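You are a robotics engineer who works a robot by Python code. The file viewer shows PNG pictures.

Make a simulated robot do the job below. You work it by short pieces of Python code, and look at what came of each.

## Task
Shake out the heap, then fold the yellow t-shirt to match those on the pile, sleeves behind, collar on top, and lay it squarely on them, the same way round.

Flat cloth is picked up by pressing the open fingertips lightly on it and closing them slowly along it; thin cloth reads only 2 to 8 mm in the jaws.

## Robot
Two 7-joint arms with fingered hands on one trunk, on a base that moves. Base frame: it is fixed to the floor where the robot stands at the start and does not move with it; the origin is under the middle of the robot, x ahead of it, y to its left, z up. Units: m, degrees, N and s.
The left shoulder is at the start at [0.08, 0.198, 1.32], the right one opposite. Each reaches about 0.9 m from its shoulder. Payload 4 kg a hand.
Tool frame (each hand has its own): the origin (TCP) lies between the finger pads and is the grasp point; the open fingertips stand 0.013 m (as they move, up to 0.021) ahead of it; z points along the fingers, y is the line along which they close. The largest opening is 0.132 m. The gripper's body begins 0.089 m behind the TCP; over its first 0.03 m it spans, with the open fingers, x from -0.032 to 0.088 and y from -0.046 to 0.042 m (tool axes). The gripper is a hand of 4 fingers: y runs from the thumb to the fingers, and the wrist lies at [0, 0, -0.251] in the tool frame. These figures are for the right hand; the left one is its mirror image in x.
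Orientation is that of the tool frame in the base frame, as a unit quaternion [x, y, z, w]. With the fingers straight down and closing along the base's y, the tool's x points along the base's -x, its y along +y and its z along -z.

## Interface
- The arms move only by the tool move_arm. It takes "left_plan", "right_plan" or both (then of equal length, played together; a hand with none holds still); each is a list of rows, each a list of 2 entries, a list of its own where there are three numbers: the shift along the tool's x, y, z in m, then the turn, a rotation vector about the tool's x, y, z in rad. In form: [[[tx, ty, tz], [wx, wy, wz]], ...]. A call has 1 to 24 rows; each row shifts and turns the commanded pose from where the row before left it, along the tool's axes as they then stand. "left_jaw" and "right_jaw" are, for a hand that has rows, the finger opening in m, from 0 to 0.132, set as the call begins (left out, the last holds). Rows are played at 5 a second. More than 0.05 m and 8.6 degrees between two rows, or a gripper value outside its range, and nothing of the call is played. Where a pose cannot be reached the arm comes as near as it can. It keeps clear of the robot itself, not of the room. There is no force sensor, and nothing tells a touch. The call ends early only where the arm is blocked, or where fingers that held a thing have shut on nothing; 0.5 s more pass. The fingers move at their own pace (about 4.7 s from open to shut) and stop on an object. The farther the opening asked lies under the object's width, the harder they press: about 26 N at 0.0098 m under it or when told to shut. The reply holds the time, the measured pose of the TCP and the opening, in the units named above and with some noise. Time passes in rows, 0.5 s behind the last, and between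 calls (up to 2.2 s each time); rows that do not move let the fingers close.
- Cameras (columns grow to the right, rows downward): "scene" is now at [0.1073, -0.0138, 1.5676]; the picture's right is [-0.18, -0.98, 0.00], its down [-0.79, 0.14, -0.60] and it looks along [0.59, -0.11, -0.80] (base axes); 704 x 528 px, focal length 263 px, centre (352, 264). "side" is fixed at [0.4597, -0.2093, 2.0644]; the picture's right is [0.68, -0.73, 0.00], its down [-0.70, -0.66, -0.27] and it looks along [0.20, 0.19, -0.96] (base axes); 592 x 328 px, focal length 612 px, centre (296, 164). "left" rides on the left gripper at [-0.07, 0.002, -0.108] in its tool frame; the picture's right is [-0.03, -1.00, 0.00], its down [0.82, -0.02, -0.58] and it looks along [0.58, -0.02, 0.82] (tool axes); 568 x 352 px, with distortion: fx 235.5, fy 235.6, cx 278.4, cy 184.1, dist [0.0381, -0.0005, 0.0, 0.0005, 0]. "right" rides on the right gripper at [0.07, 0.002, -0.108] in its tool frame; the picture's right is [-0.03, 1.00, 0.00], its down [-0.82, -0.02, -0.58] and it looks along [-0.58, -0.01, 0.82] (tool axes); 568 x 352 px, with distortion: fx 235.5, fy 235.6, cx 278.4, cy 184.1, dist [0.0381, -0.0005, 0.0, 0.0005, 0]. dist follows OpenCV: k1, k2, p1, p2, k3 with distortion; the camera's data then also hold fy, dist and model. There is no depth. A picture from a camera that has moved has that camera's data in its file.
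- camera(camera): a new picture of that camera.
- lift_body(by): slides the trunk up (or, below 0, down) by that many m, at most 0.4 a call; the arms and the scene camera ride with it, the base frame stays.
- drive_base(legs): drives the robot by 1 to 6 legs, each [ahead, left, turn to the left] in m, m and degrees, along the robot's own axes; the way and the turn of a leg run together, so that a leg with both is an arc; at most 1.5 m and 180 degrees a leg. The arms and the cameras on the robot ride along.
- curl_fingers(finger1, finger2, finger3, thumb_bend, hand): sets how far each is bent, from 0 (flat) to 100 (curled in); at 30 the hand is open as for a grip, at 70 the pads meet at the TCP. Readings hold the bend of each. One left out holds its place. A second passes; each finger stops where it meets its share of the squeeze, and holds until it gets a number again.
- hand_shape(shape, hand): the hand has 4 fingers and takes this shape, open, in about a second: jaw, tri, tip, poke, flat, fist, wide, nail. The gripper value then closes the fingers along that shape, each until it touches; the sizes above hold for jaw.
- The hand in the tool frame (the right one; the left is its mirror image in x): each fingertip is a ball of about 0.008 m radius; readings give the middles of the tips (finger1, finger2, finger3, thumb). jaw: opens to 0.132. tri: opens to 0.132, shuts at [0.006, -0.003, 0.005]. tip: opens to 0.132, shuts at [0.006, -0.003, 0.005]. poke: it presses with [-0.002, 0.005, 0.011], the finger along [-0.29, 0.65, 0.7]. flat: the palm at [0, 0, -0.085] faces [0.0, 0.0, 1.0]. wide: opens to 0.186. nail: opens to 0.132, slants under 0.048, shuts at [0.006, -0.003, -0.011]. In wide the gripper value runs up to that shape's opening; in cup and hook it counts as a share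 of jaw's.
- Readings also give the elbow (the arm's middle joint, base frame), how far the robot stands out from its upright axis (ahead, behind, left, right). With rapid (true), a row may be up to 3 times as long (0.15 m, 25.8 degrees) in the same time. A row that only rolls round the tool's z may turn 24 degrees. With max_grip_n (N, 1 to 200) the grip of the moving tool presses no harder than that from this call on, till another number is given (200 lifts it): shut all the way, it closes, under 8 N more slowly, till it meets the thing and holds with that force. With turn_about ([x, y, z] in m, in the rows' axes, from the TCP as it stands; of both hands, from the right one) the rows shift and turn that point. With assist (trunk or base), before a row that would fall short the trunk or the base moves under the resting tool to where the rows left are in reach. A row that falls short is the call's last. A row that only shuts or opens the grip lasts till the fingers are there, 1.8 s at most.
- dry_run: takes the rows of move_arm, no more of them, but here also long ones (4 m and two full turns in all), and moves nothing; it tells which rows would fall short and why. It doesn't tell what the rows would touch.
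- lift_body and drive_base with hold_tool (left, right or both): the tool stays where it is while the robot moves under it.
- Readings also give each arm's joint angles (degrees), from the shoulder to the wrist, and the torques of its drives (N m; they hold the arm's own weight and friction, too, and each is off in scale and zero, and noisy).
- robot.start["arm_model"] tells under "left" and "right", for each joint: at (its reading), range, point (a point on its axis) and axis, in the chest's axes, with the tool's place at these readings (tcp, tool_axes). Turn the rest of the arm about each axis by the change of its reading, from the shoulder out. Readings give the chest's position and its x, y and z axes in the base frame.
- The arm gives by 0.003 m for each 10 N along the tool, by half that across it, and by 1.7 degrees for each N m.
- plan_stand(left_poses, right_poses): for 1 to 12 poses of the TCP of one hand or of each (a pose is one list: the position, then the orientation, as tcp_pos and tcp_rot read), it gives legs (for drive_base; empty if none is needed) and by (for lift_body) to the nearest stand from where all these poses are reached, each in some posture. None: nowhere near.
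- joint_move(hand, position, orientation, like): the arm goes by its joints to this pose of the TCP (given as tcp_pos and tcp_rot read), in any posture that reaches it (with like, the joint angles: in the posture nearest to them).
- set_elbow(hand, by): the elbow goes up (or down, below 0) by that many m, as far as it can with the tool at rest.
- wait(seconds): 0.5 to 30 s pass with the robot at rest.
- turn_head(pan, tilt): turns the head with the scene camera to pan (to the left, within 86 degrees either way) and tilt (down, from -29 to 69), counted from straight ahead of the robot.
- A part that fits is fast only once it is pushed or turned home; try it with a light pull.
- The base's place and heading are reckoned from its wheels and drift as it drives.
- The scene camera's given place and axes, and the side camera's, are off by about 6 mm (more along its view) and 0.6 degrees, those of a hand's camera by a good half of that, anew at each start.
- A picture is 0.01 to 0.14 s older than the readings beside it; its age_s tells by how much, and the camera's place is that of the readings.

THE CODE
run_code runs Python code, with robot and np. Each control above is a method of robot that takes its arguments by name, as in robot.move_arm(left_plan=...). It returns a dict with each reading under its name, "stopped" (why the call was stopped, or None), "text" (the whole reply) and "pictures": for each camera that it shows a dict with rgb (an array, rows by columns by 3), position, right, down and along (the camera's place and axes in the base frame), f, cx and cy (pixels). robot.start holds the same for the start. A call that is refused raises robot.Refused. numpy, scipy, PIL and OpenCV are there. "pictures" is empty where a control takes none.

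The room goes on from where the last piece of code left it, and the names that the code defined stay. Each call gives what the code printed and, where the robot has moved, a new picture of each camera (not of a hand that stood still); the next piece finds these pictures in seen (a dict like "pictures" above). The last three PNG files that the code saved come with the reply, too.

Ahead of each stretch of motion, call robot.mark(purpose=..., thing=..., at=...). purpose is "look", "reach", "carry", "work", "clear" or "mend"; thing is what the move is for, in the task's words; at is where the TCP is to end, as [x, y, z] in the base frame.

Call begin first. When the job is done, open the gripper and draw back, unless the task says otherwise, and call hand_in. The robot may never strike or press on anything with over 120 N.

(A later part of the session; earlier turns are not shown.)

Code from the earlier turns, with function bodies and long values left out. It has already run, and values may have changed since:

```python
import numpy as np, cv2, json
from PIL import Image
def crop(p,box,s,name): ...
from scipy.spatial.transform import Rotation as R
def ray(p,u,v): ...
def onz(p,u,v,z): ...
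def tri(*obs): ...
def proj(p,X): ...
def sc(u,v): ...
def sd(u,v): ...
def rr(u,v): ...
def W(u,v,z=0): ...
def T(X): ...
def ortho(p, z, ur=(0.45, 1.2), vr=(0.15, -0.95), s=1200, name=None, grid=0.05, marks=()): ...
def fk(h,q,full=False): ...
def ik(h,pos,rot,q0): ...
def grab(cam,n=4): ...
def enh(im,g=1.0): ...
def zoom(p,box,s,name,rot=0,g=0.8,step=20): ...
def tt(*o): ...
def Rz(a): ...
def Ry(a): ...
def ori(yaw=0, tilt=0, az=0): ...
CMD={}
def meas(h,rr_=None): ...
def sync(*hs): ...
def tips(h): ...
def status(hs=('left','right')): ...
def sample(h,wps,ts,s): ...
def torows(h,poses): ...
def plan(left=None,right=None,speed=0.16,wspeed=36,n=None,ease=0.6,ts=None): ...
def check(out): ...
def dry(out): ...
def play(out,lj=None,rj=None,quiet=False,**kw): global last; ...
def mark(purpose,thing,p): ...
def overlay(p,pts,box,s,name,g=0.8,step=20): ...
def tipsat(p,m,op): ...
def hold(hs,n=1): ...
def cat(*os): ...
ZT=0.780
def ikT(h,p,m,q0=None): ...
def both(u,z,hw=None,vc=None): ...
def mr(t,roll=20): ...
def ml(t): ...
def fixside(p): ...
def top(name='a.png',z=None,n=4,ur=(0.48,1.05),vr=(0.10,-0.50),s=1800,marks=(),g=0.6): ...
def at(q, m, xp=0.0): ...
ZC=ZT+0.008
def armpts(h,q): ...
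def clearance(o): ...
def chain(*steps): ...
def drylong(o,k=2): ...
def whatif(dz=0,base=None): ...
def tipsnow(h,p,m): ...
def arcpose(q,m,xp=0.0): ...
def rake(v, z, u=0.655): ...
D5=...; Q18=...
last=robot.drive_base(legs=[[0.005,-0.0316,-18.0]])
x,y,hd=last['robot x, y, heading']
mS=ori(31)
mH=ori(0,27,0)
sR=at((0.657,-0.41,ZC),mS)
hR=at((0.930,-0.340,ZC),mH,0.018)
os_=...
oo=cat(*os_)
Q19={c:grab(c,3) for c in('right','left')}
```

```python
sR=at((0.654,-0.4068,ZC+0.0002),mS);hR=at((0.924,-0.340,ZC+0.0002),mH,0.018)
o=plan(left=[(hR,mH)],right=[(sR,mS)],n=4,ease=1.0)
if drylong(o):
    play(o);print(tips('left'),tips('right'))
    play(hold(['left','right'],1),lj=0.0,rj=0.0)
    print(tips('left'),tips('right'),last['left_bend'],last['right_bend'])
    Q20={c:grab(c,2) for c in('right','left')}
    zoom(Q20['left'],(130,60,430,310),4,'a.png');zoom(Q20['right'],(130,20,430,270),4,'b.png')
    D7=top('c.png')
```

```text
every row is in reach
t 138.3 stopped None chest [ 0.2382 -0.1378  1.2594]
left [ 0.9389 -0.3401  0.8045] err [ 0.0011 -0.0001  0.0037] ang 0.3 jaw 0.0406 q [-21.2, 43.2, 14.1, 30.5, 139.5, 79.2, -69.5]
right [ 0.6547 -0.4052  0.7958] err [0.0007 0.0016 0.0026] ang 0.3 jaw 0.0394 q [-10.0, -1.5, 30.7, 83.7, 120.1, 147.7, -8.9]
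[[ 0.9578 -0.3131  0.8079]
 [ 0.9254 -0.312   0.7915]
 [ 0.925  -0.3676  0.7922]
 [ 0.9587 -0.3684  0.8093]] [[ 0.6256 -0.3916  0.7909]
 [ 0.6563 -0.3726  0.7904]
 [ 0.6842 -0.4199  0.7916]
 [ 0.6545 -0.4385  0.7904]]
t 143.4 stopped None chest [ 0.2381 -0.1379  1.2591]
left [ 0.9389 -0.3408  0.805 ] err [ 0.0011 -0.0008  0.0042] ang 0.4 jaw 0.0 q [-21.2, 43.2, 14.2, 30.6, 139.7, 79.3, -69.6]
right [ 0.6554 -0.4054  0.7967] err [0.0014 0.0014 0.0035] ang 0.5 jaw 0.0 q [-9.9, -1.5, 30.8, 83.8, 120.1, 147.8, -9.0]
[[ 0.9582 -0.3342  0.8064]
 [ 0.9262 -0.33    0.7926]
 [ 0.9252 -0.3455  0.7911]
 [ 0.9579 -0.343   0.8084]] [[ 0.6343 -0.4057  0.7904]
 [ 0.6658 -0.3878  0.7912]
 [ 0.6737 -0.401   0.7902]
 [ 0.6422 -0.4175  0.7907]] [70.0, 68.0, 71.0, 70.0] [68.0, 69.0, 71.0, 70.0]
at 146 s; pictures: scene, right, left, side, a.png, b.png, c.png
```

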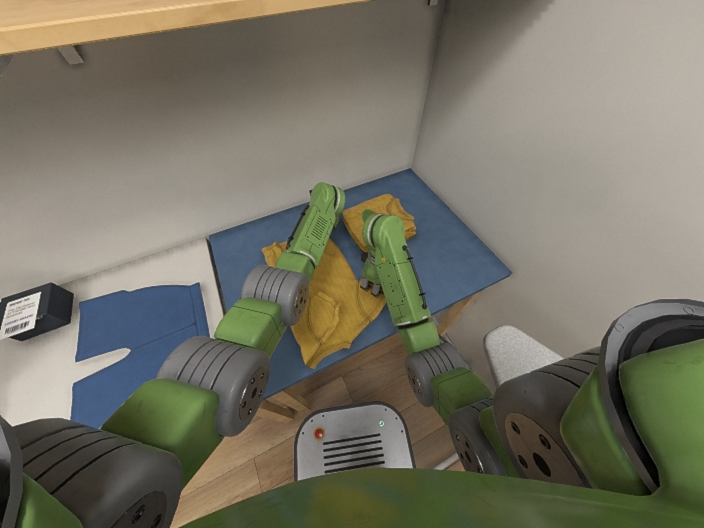

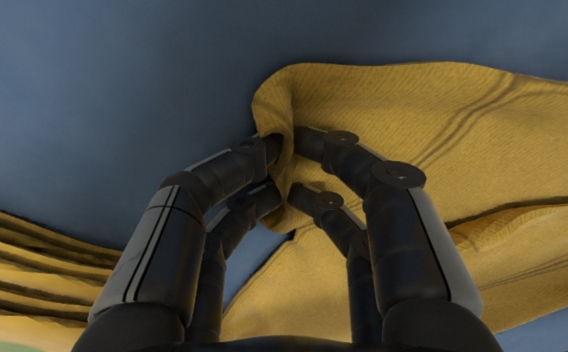

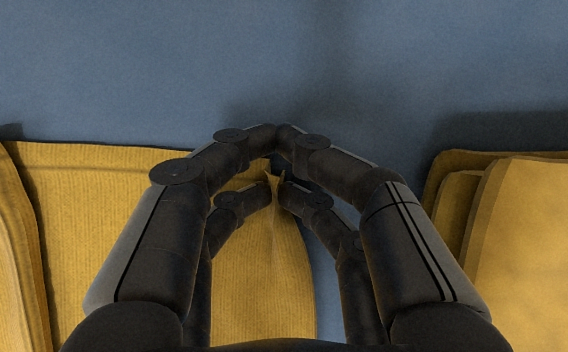

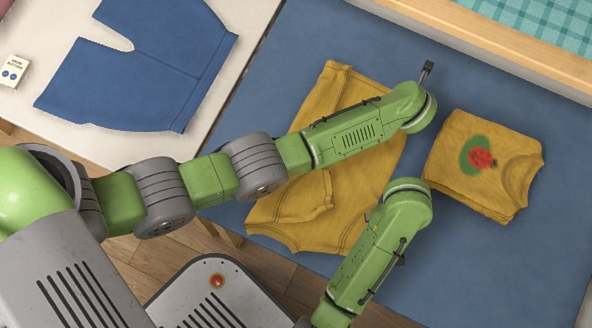

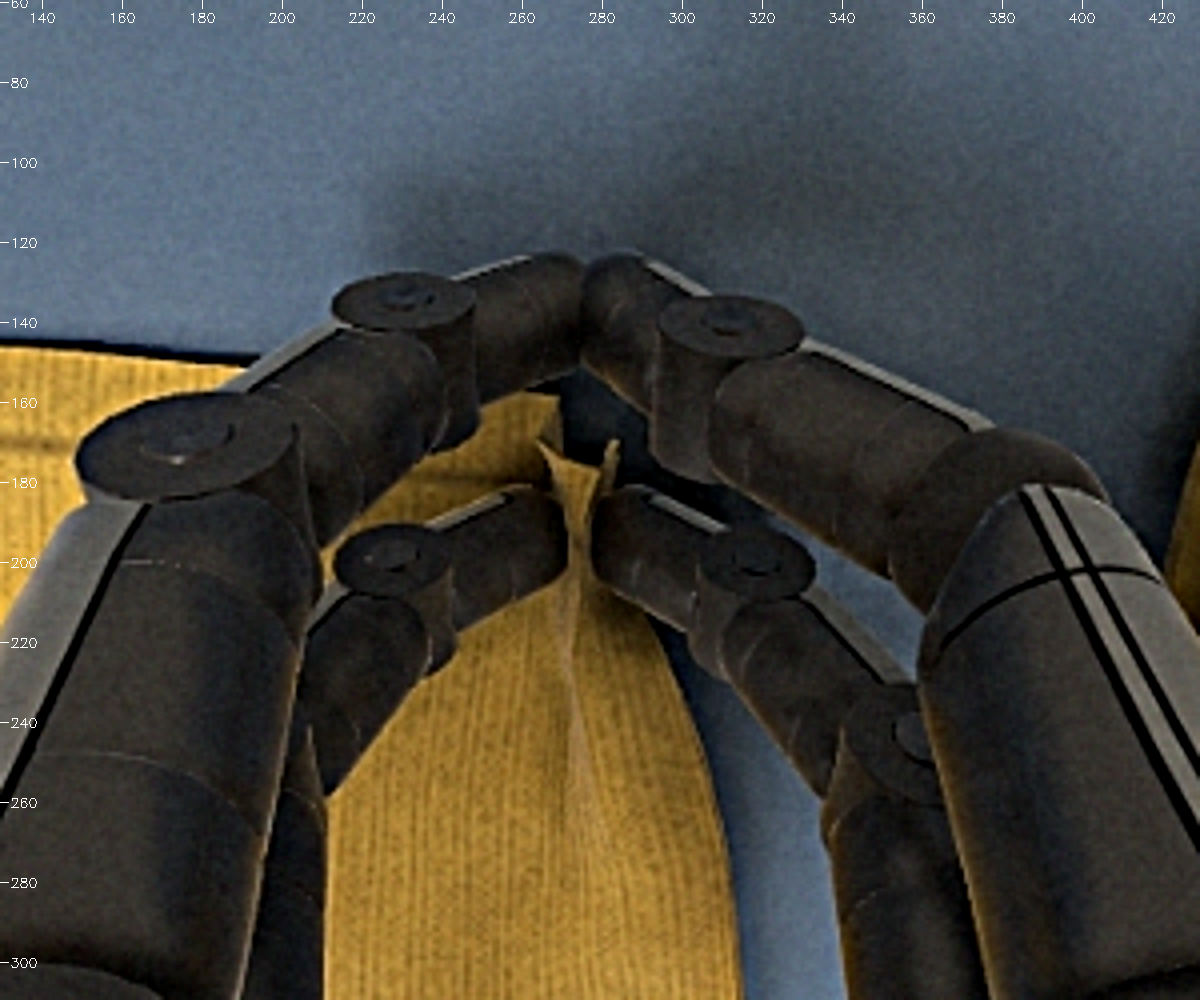

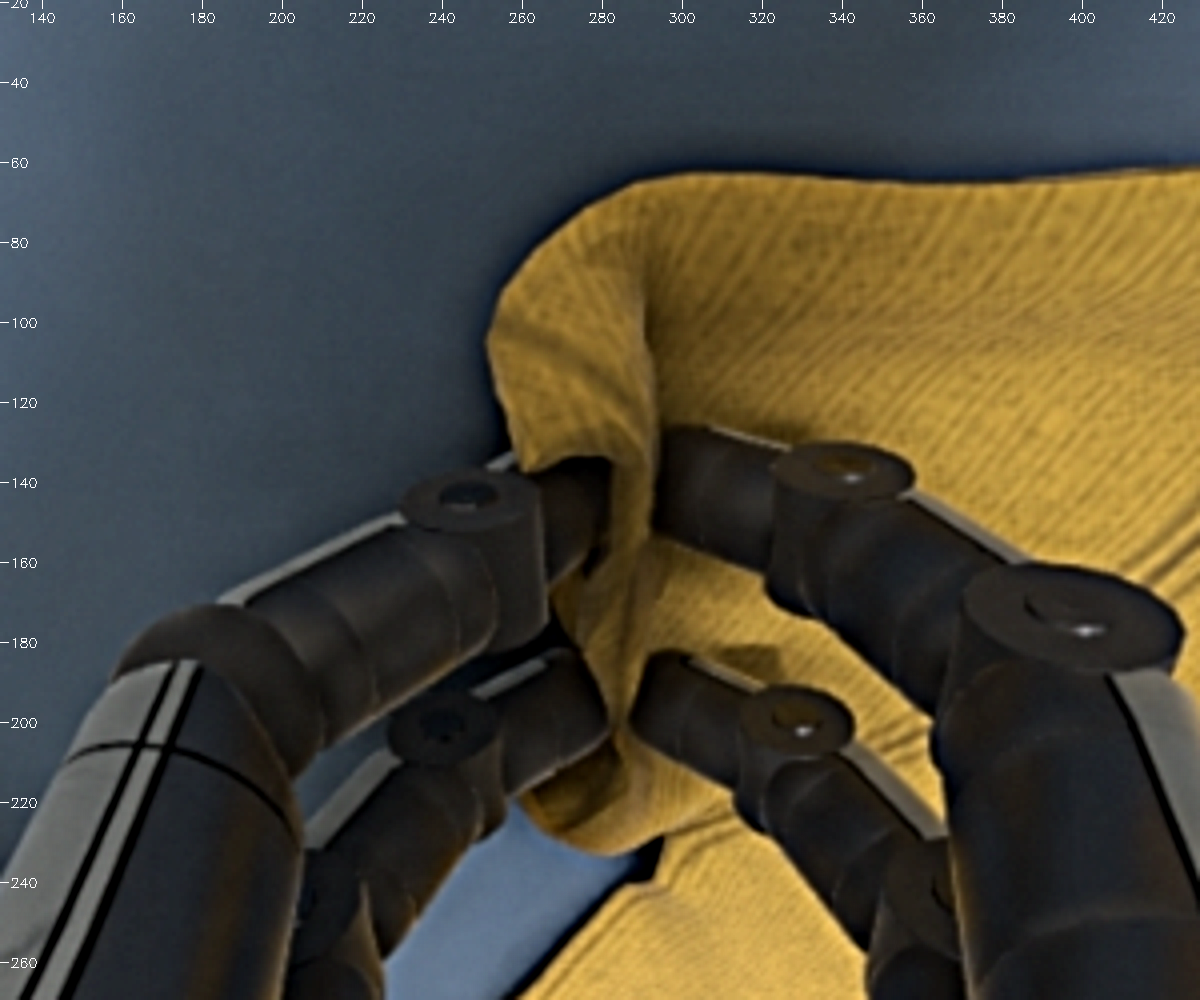

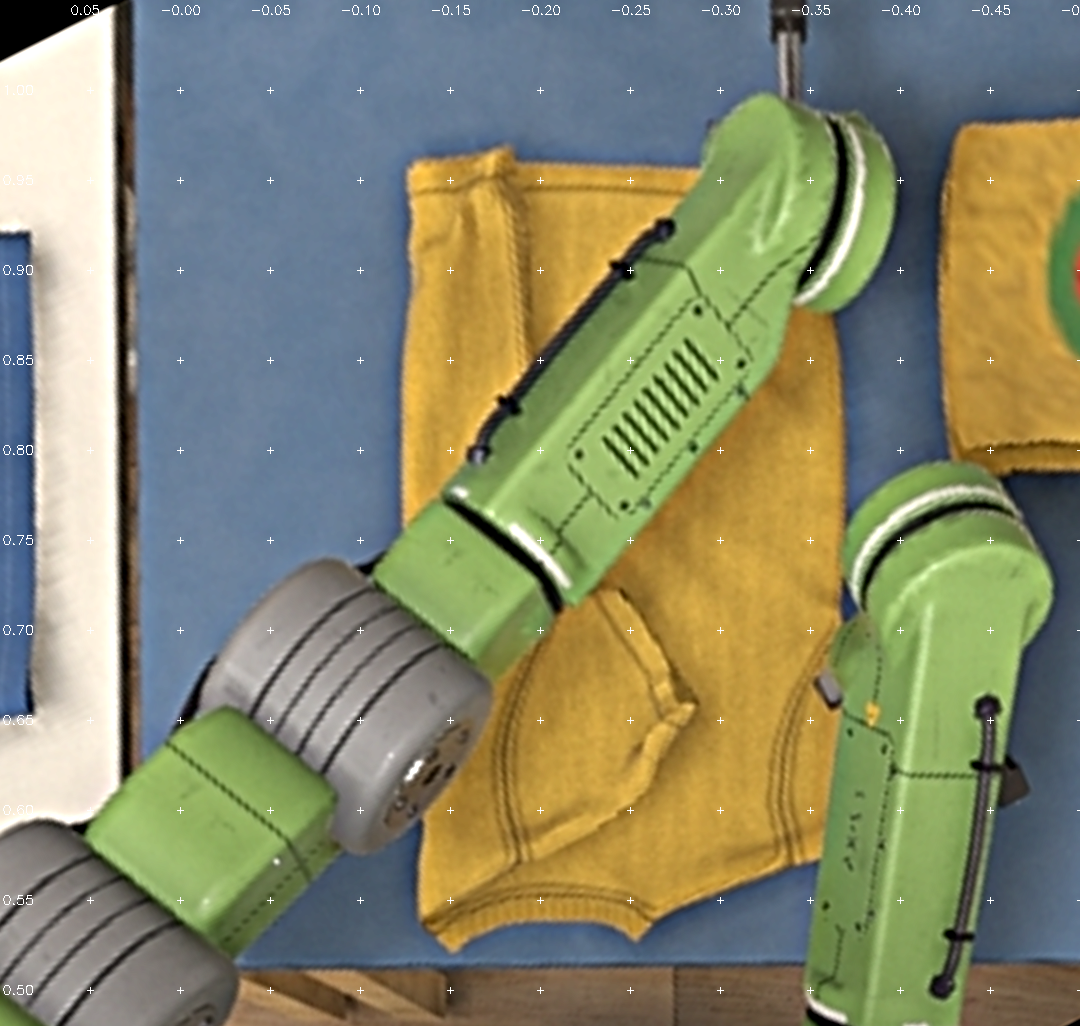

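```python
oR=[arcpose((0.654,-0.378,ZC+0.052),ori(20,4,25)),arcpose((0.654,-0.308,ZC+0.084),ori(0,13,25)),arcpose((0.654,-0.250,ZC+0.060),ori(-20,21,25)),arcpose((0.655,-0.227,ZC+0.026),ori(-30,24,25))]
oL=[arcpose((0.925,-0.328,ZC+0.025),mH,0.018),arcpose((0.925,-0.298,ZC+0.041),mH,0.018),arcpose((0.925,-0.270,ZC+0.030),mH,0.018),arcpose((0.925,-0.260,ZC+0.015),mH,0.018)]
o=plan(left=oL,right=oR,n=15);check(o);clearance(o)
if drylong(o):
    mark('work','yellow t-shirt (fold the right side in)',oR[-1][0]);play(o)
    Q21={c:grab(c,2) for c in('right','left')}
    D8=top('a.png')
    ortho(Q21['right'],ZT+0.008,ur=(0.50,0.85),vr=(-0.05,-0.40),s=2800,name='b.png',grid=0.025)
    ortho(Q21['left'],ZT+0.008,ur=(0.75,1.0),vr=(-0.05,-0.40),s=2800,name='c.png',grid=0.025)
```

```text
left 15 rows; end q [-15.  25.  29.  44. 139.  89. -83.] maxstep 2 bad []
right 15 rows; end q [-32.  -3.   6. 117. 144. 119.  95.] maxstep 13 bad []
clearance [0.05, 0.05, 0.05, 0.049, 0.047, 0.042, 0.037, 0.034, 0.03, 0.027, 0.026, 0.026, 0.027, 0.028, 0.028]
every row is in reach
t 152.5 stopped None chest [ 0.239  -0.1375  1.2591]
left [ 0.939 -0.26   0.816] err [0.0002 0.     0.0004] ang 0.4 jaw 0.0 q [-14.5, 24.3, 29.3, 44.3, 139.4, 89.2, -83.1]
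right [ 0.6545 -0.2274  0.8185] err [ 0.0014  0.0005 -0.0001] ang 0.2 jaw 0.0 q [-32.4, -0.6, 1.4, 120.0, 143.4, 119.6, 95.2]
at 154 s; pictures: scene, right, left, side, a.png, b.png, c.png
```

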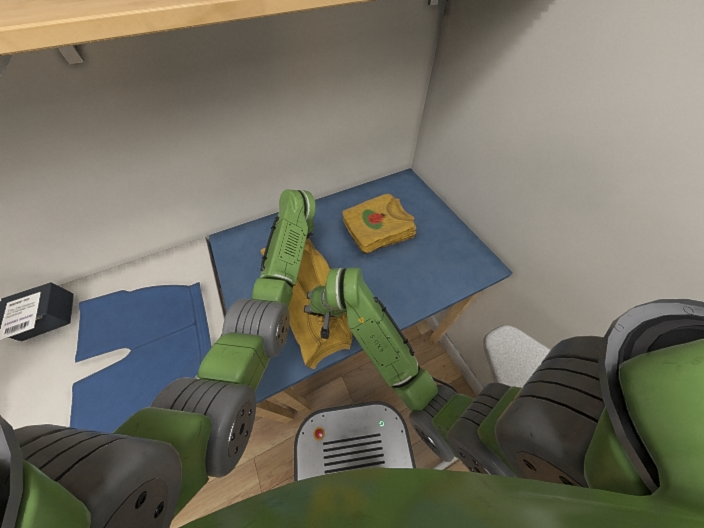

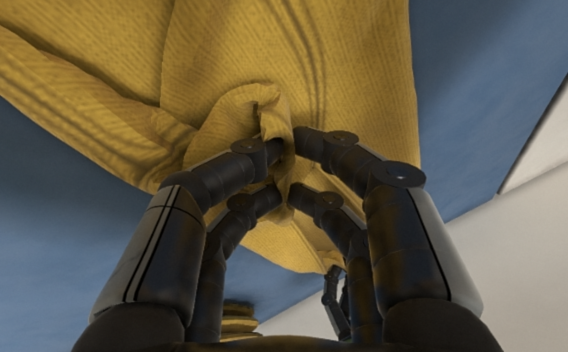

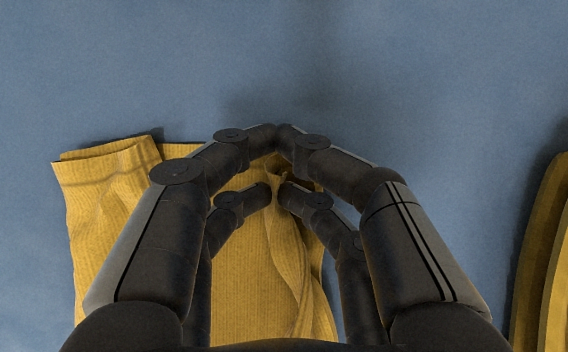

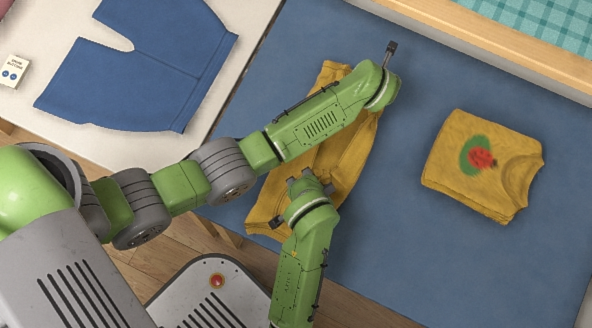

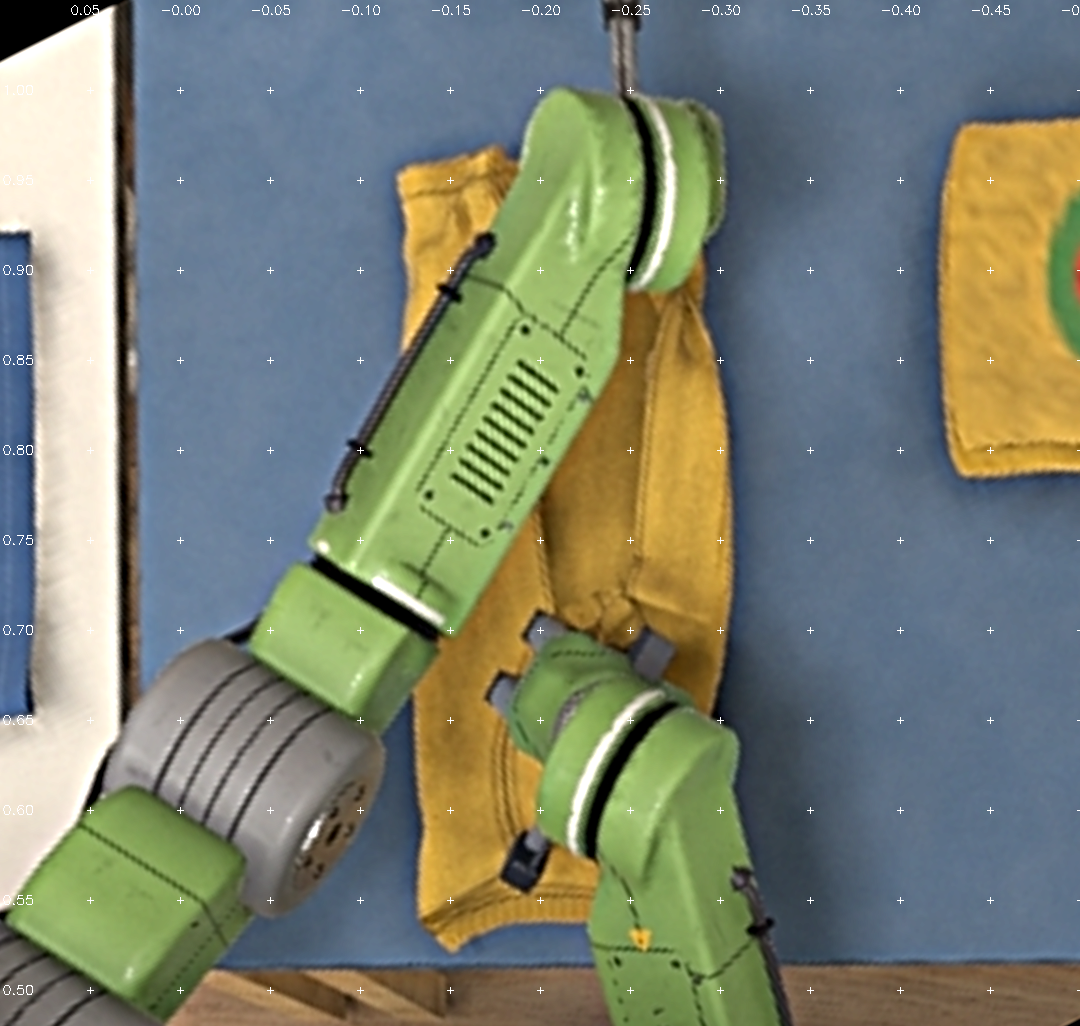

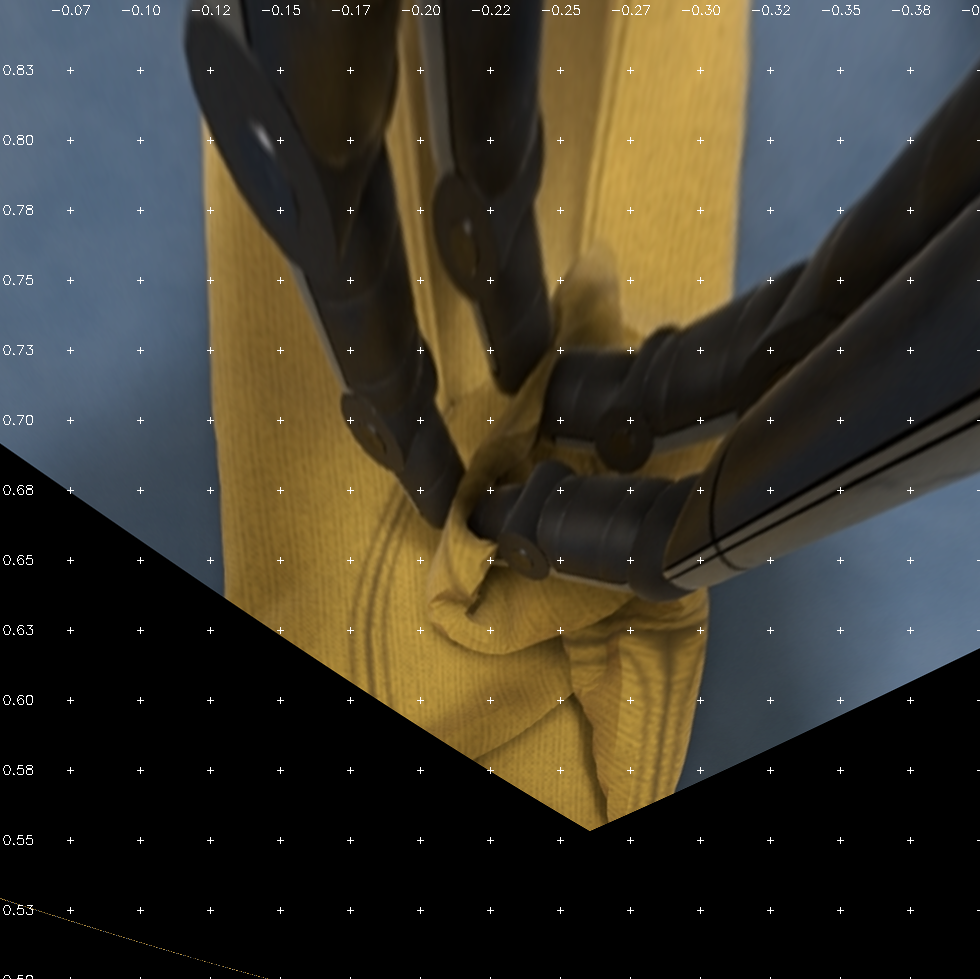

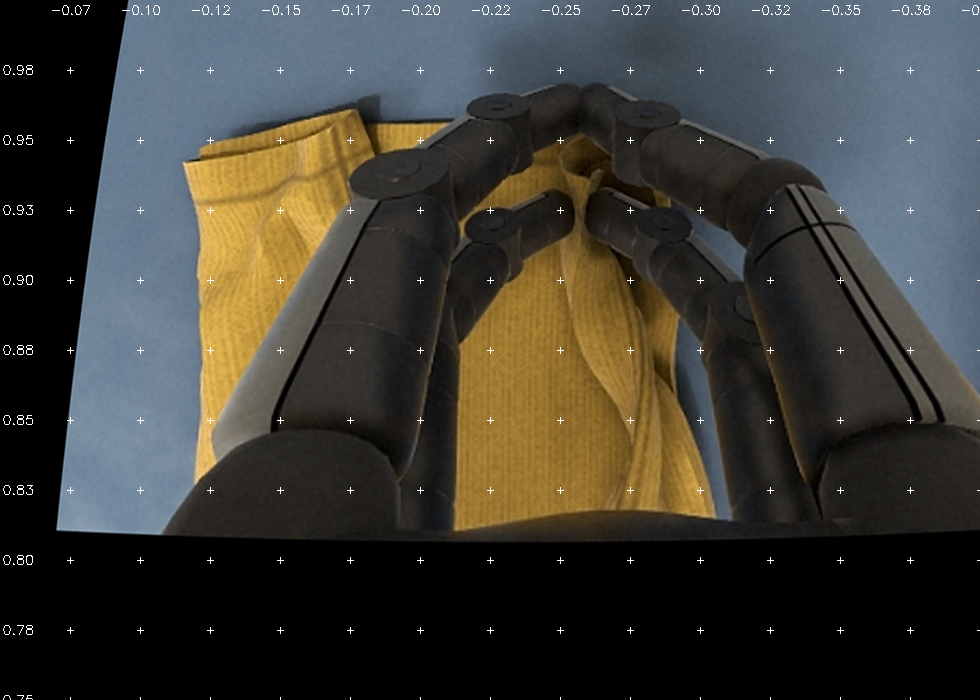

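```python
Q21['scene']=grab('scene',4)
zoom(Q21['right'],(0,0,440,290),3,'a.png',rot=180,step=0)
zoom(Q21['scene'],(250,220,390,380),7,'b.png')
Image.fromarray(enh(ortho(Q21['scene'],ZT+0.008,ur=(0.48,0.85),vr=(-0.05,-0.40),s=2800,grid=0.025),0.8)).save('c.png')
```

```text
at 157 s; pictures: a.png, b.png, c.png
```

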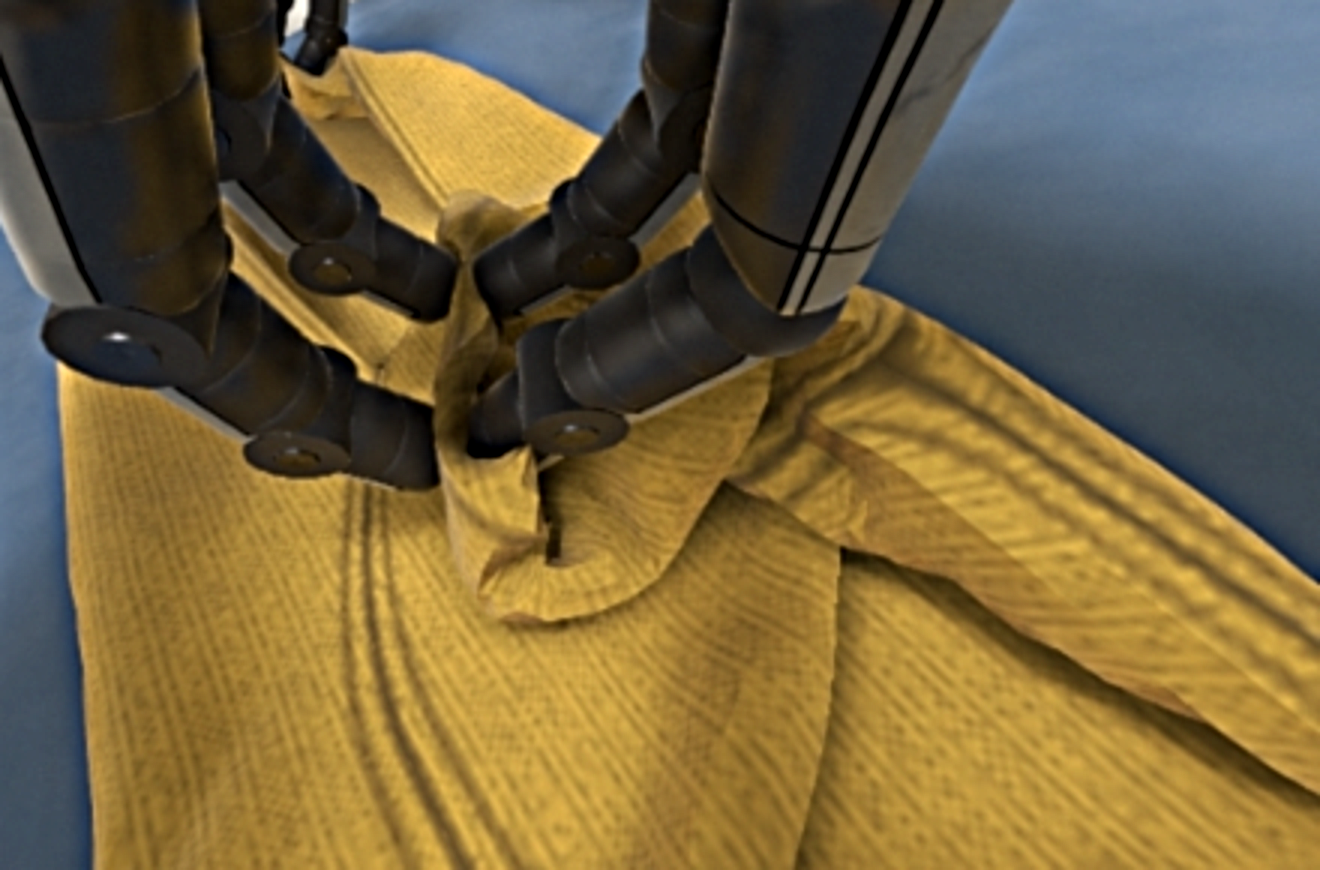

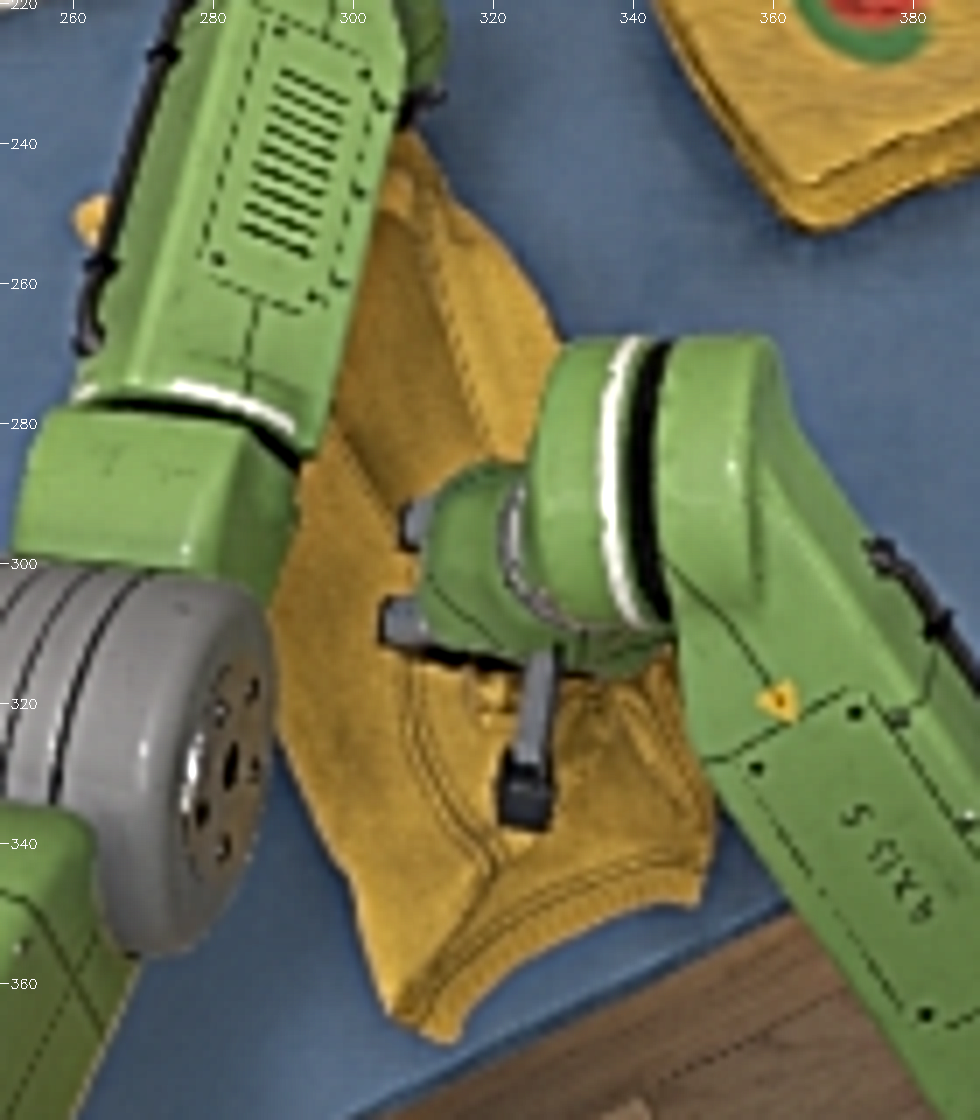

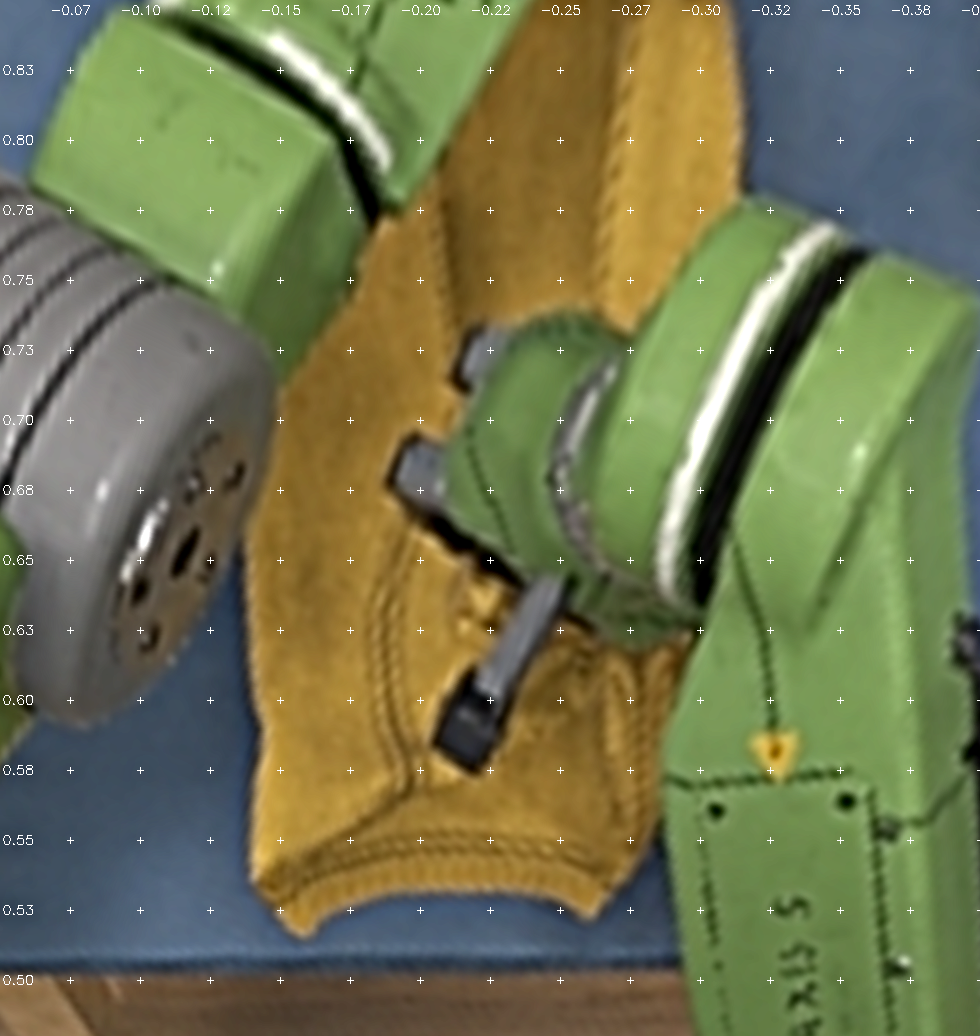

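```python
mark('clear','yellow t-shirt (right hem corner)',(0.74,-0.06,0.90))
play(plan(left=[arcpose((0.925,-0.257,ZC+0.009),mH,0.018)],n=2),quiet=True)
play(hold(['left'],1),lj=0.028,quiet=True)
pL=CMD['left'][0]
o=plan(left=[(pL+[0,0.022,0.012],mH),(pL+[-0.01,0.05,0.05],mH),((0.72,-0.07,0.91),ori(50,18,-10))],n=14,ts=np.array([0,0.2,0.38,1]))
check(o);clearance(o)
if drylong(o):play(o)
D9=top('a.png')
def plate(phi,al=31,du=0.0,rad=0.108,F=-0.302,lean=0):
    p=np.radians(phi);a=np.radians(al)
    d=np.array([np.cos(a),np.sin(a)*np.cos(p),-np.sin(a)*np.sin(p)])
    yaw=np.degrees(np.arctan2(d[1],d[0]));t=np.degrees(np.arcsin(-d[2]))
    m=ori(yaw,-t,yaw)@R.from_euler('x',lean,degrees=True).as_matrix()
    return np.array([0.654+du,F-rad*np.cos(p),ZT+rad*np.sin(p)]),m
for dz in(0,0.06):
    real=last;last=whatif(dz);q=np.array(real['right_joint angles'])
    for phi in(150,120,90,60,40):
        p,m=plate(phi,35,-0.01);q,e,a=ikT('right',p,m,q);print(dz,phi,q.round(0),round(e,3),round(a,1))
    last=real
```

```text
left 14 rows; end q [  1. -36.  66.  97. 124. 140. -78.] maxstep 8 bad []
clearance [0.029, 0.032, 0.037, 0.042, 0.05, 0.059, 0.067, 0.075, 0.085, 0.094, 0.105, 0.103, 0.101, 0.099]
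every row is in reach
t 162.9 stopped None chest [ 0.2382 -0.1367  1.2591]
left [ 0.7203 -0.0695  0.9099] err [ 0.0003  0.0005 -0.0001] ang 0.1 jaw 0.0278 q [0.8, -36.4, 66.2, 96.9, 124.2, 139.4, -77.6]
0 150 [-31.   1.  54.  52. 120. 163.  66.] 0.0 0.0
0 120 [-25.  13.  73.   6. 120. 164.  45.] 0.0 0.0
0 90 [-23.  14.  75.   2. 109. 164.  22.] 0.017 7.2
0 60 [-22.  11.  77.   2.  97. 164.  -2.] 0.002 0.9
0 40 [-19.  -2.  79.  18. 105. 153.  -4.] 0.0 0.0
0.06 150 [-31.  16.  13.  76. 123. 159.  69.] 0.0 0.0
0.06 120 [-25.  13.  52.  26. 120. 164.  45.] 0.0 0.0
0.06 90 [-23.  24.  56.   2. 113. 160.  25.] 0.0 0.0
0.06 60 [-22.  13.  66.   5. 112. 148.  13.] 0.0 0.0
0.06 40 [-19.  -0.  71.  17. 118. 137.  10.] 0.0 0.0
at 164 s; pictures: scene, left, side, a.png
```

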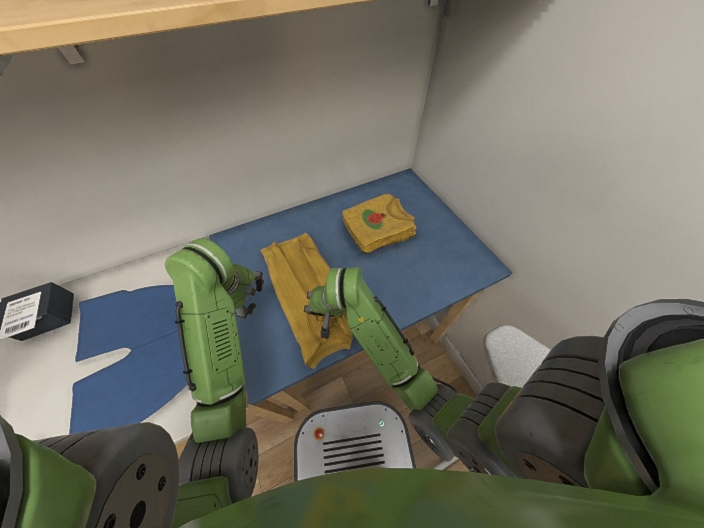

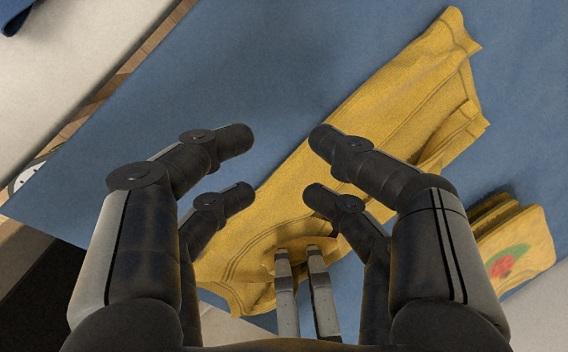

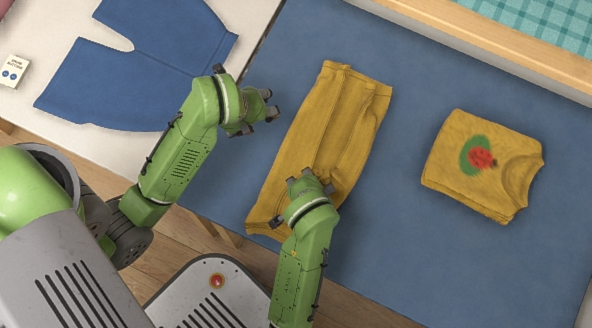

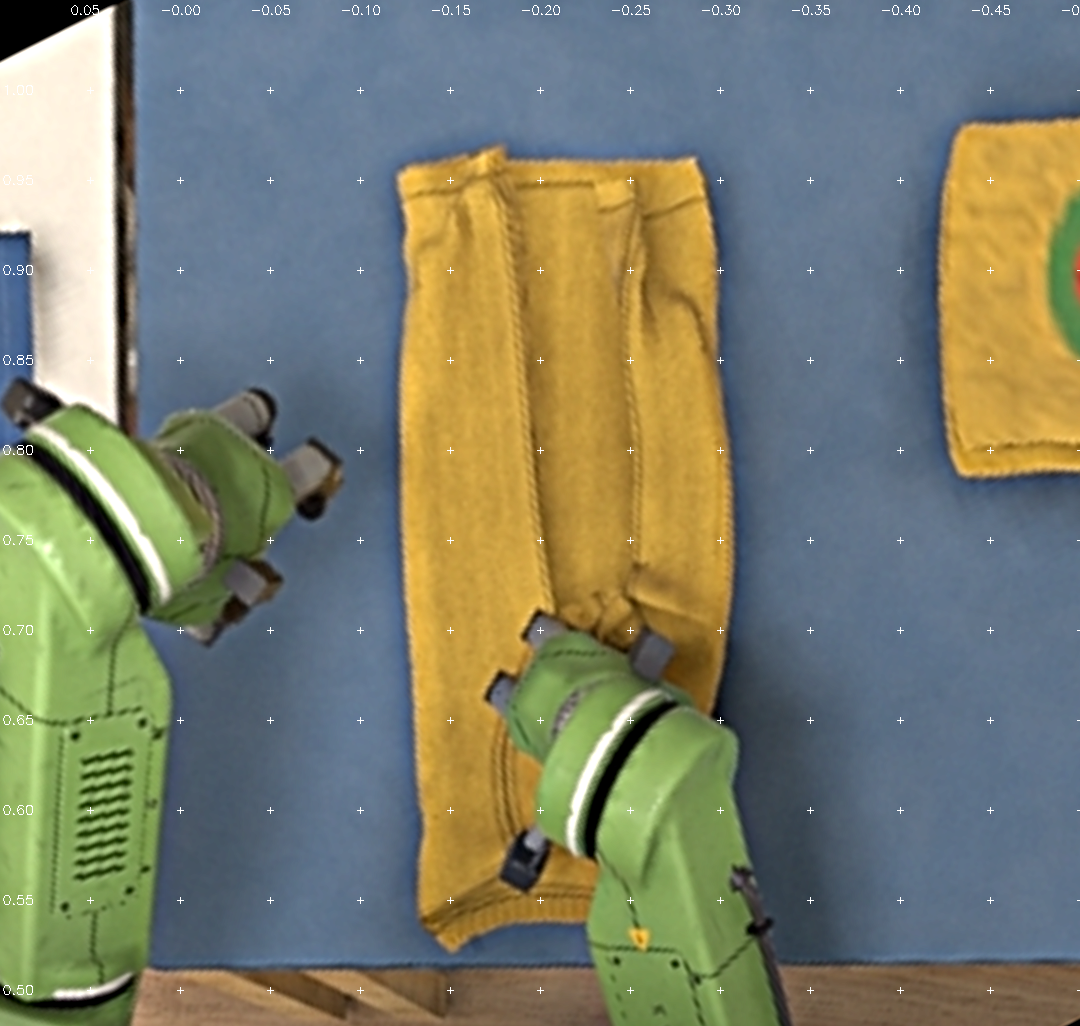

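```python
oR=[plate(145,22,-0.008,0.098),plate(110,26,-0.018,0.112),plate(70,29,-0.025,0.122)]
o=plan(right=oR,n=14);check(o);clearance(o)
if drylong(o):
    mark('mend','yellow t-shirt (open the right shoulder pleat)',oR[-1][0]);play(o)
    Q22={c:grab(c,3) for c in('right','left','scene')}
    D10=top('a.png')
    zoom(Q22['scene'],(270,250,410,390),7,'b.png')
    zoom(Q22['left'],(150,150,420,352),4,'c.png')
```

```text
right 14 rows; end q [-21.   2.  90.   2. 102. 164.   7.] maxstep 22 bad [(10, np.float64(0.003), np.float64(1.3)), (11, np.float64(0.004), np.float64(2.2)), (12, np.float64(0.005), np.float64(2.6)), (13, np.float64(0.005), np.float64(2.7))]
clearance [0.097, 0.093, 0.087, 0.08, 0.073, 0.066, 0.059, 0.07, 0.091, 0.108, 0.123, 0.138, 0.15, 0.158]
right hand would fall short: row 11, 12, 13 (row 11: joint 4, 6 at its end (1 is at the shoulder); short by 0.016 m and 4.0 degrees; the last pose is in reach with the trunk moved by 0.05 m; with assist the robot looks for a place from which the rows are in reach)
at 166 s; pictures: scene, side
```

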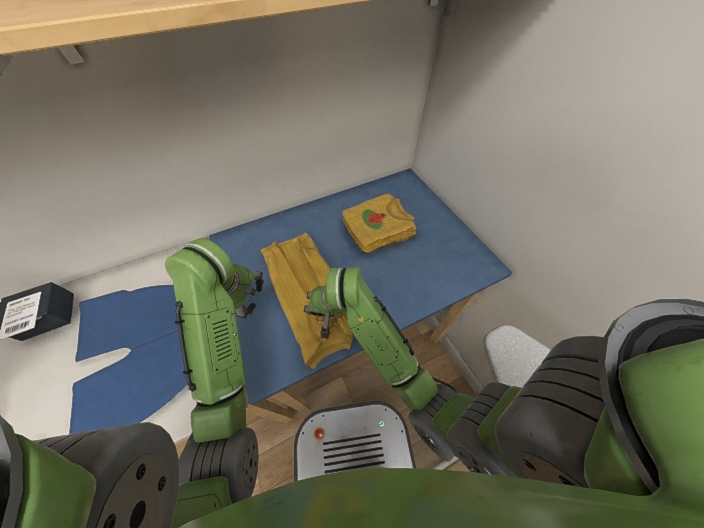

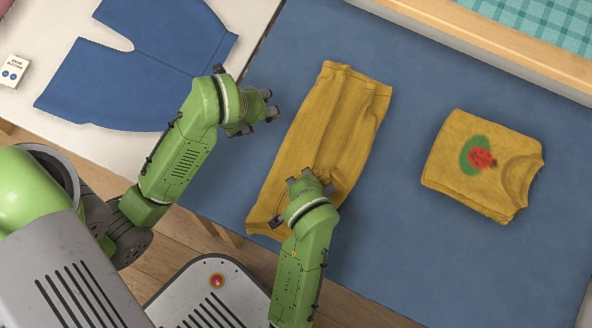

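```python
mark('mend','yellow t-shirt (open the right shoulder pleat)',plate(70,31,-0.025,0.122)[0])
last=robot.lift_body(by=0.05);sync()
oR=[plate(112,22,-0.016,0.114),plate(70,31,-0.025,0.122)]
o=plan(right=oR,n=12);check(o);clearance(o)
if not drylong(o):
    oR=[plate(112,20,-0.016,0.114),plate(68,27,-0.025,0.120)];o=plan(right=oR,n=12)
if drylong(o):
    play(o)
    Q22={c:grab(c,3) for c in('right','left','scene')}
    D10=top('a.png')
    zoom(Q22['scene'],(270,250,410,390),7,'b.png')
    zoom(Q22['left'],(150,150,420,352),4,'c.png')
```

```text
right 12 rows; end q [-21.   7.  77.   4. 106. 159.  11.] maxstep 22 bad []
clearance [0.098, 0.096, 0.094, 0.091, 0.09, 0.091, 0.092, 0.095, 0.109, 0.126, 0.142, 0.153]
every row is in reach
every row is in reach
t 172.0 stopped None chest [ 0.2388 -0.1368  1.3086]
right [ 0.6281 -0.3436  0.8949] err [-0.0009  0.0001  0.0003] ang 0.2 jaw 0.0 q [-21.3, 6.8, 77.2, 4.5, 104.9, 160.2, 10.0]
at 173 s; pictures: scene, right, left, side, a.png, b.png, c.png
```

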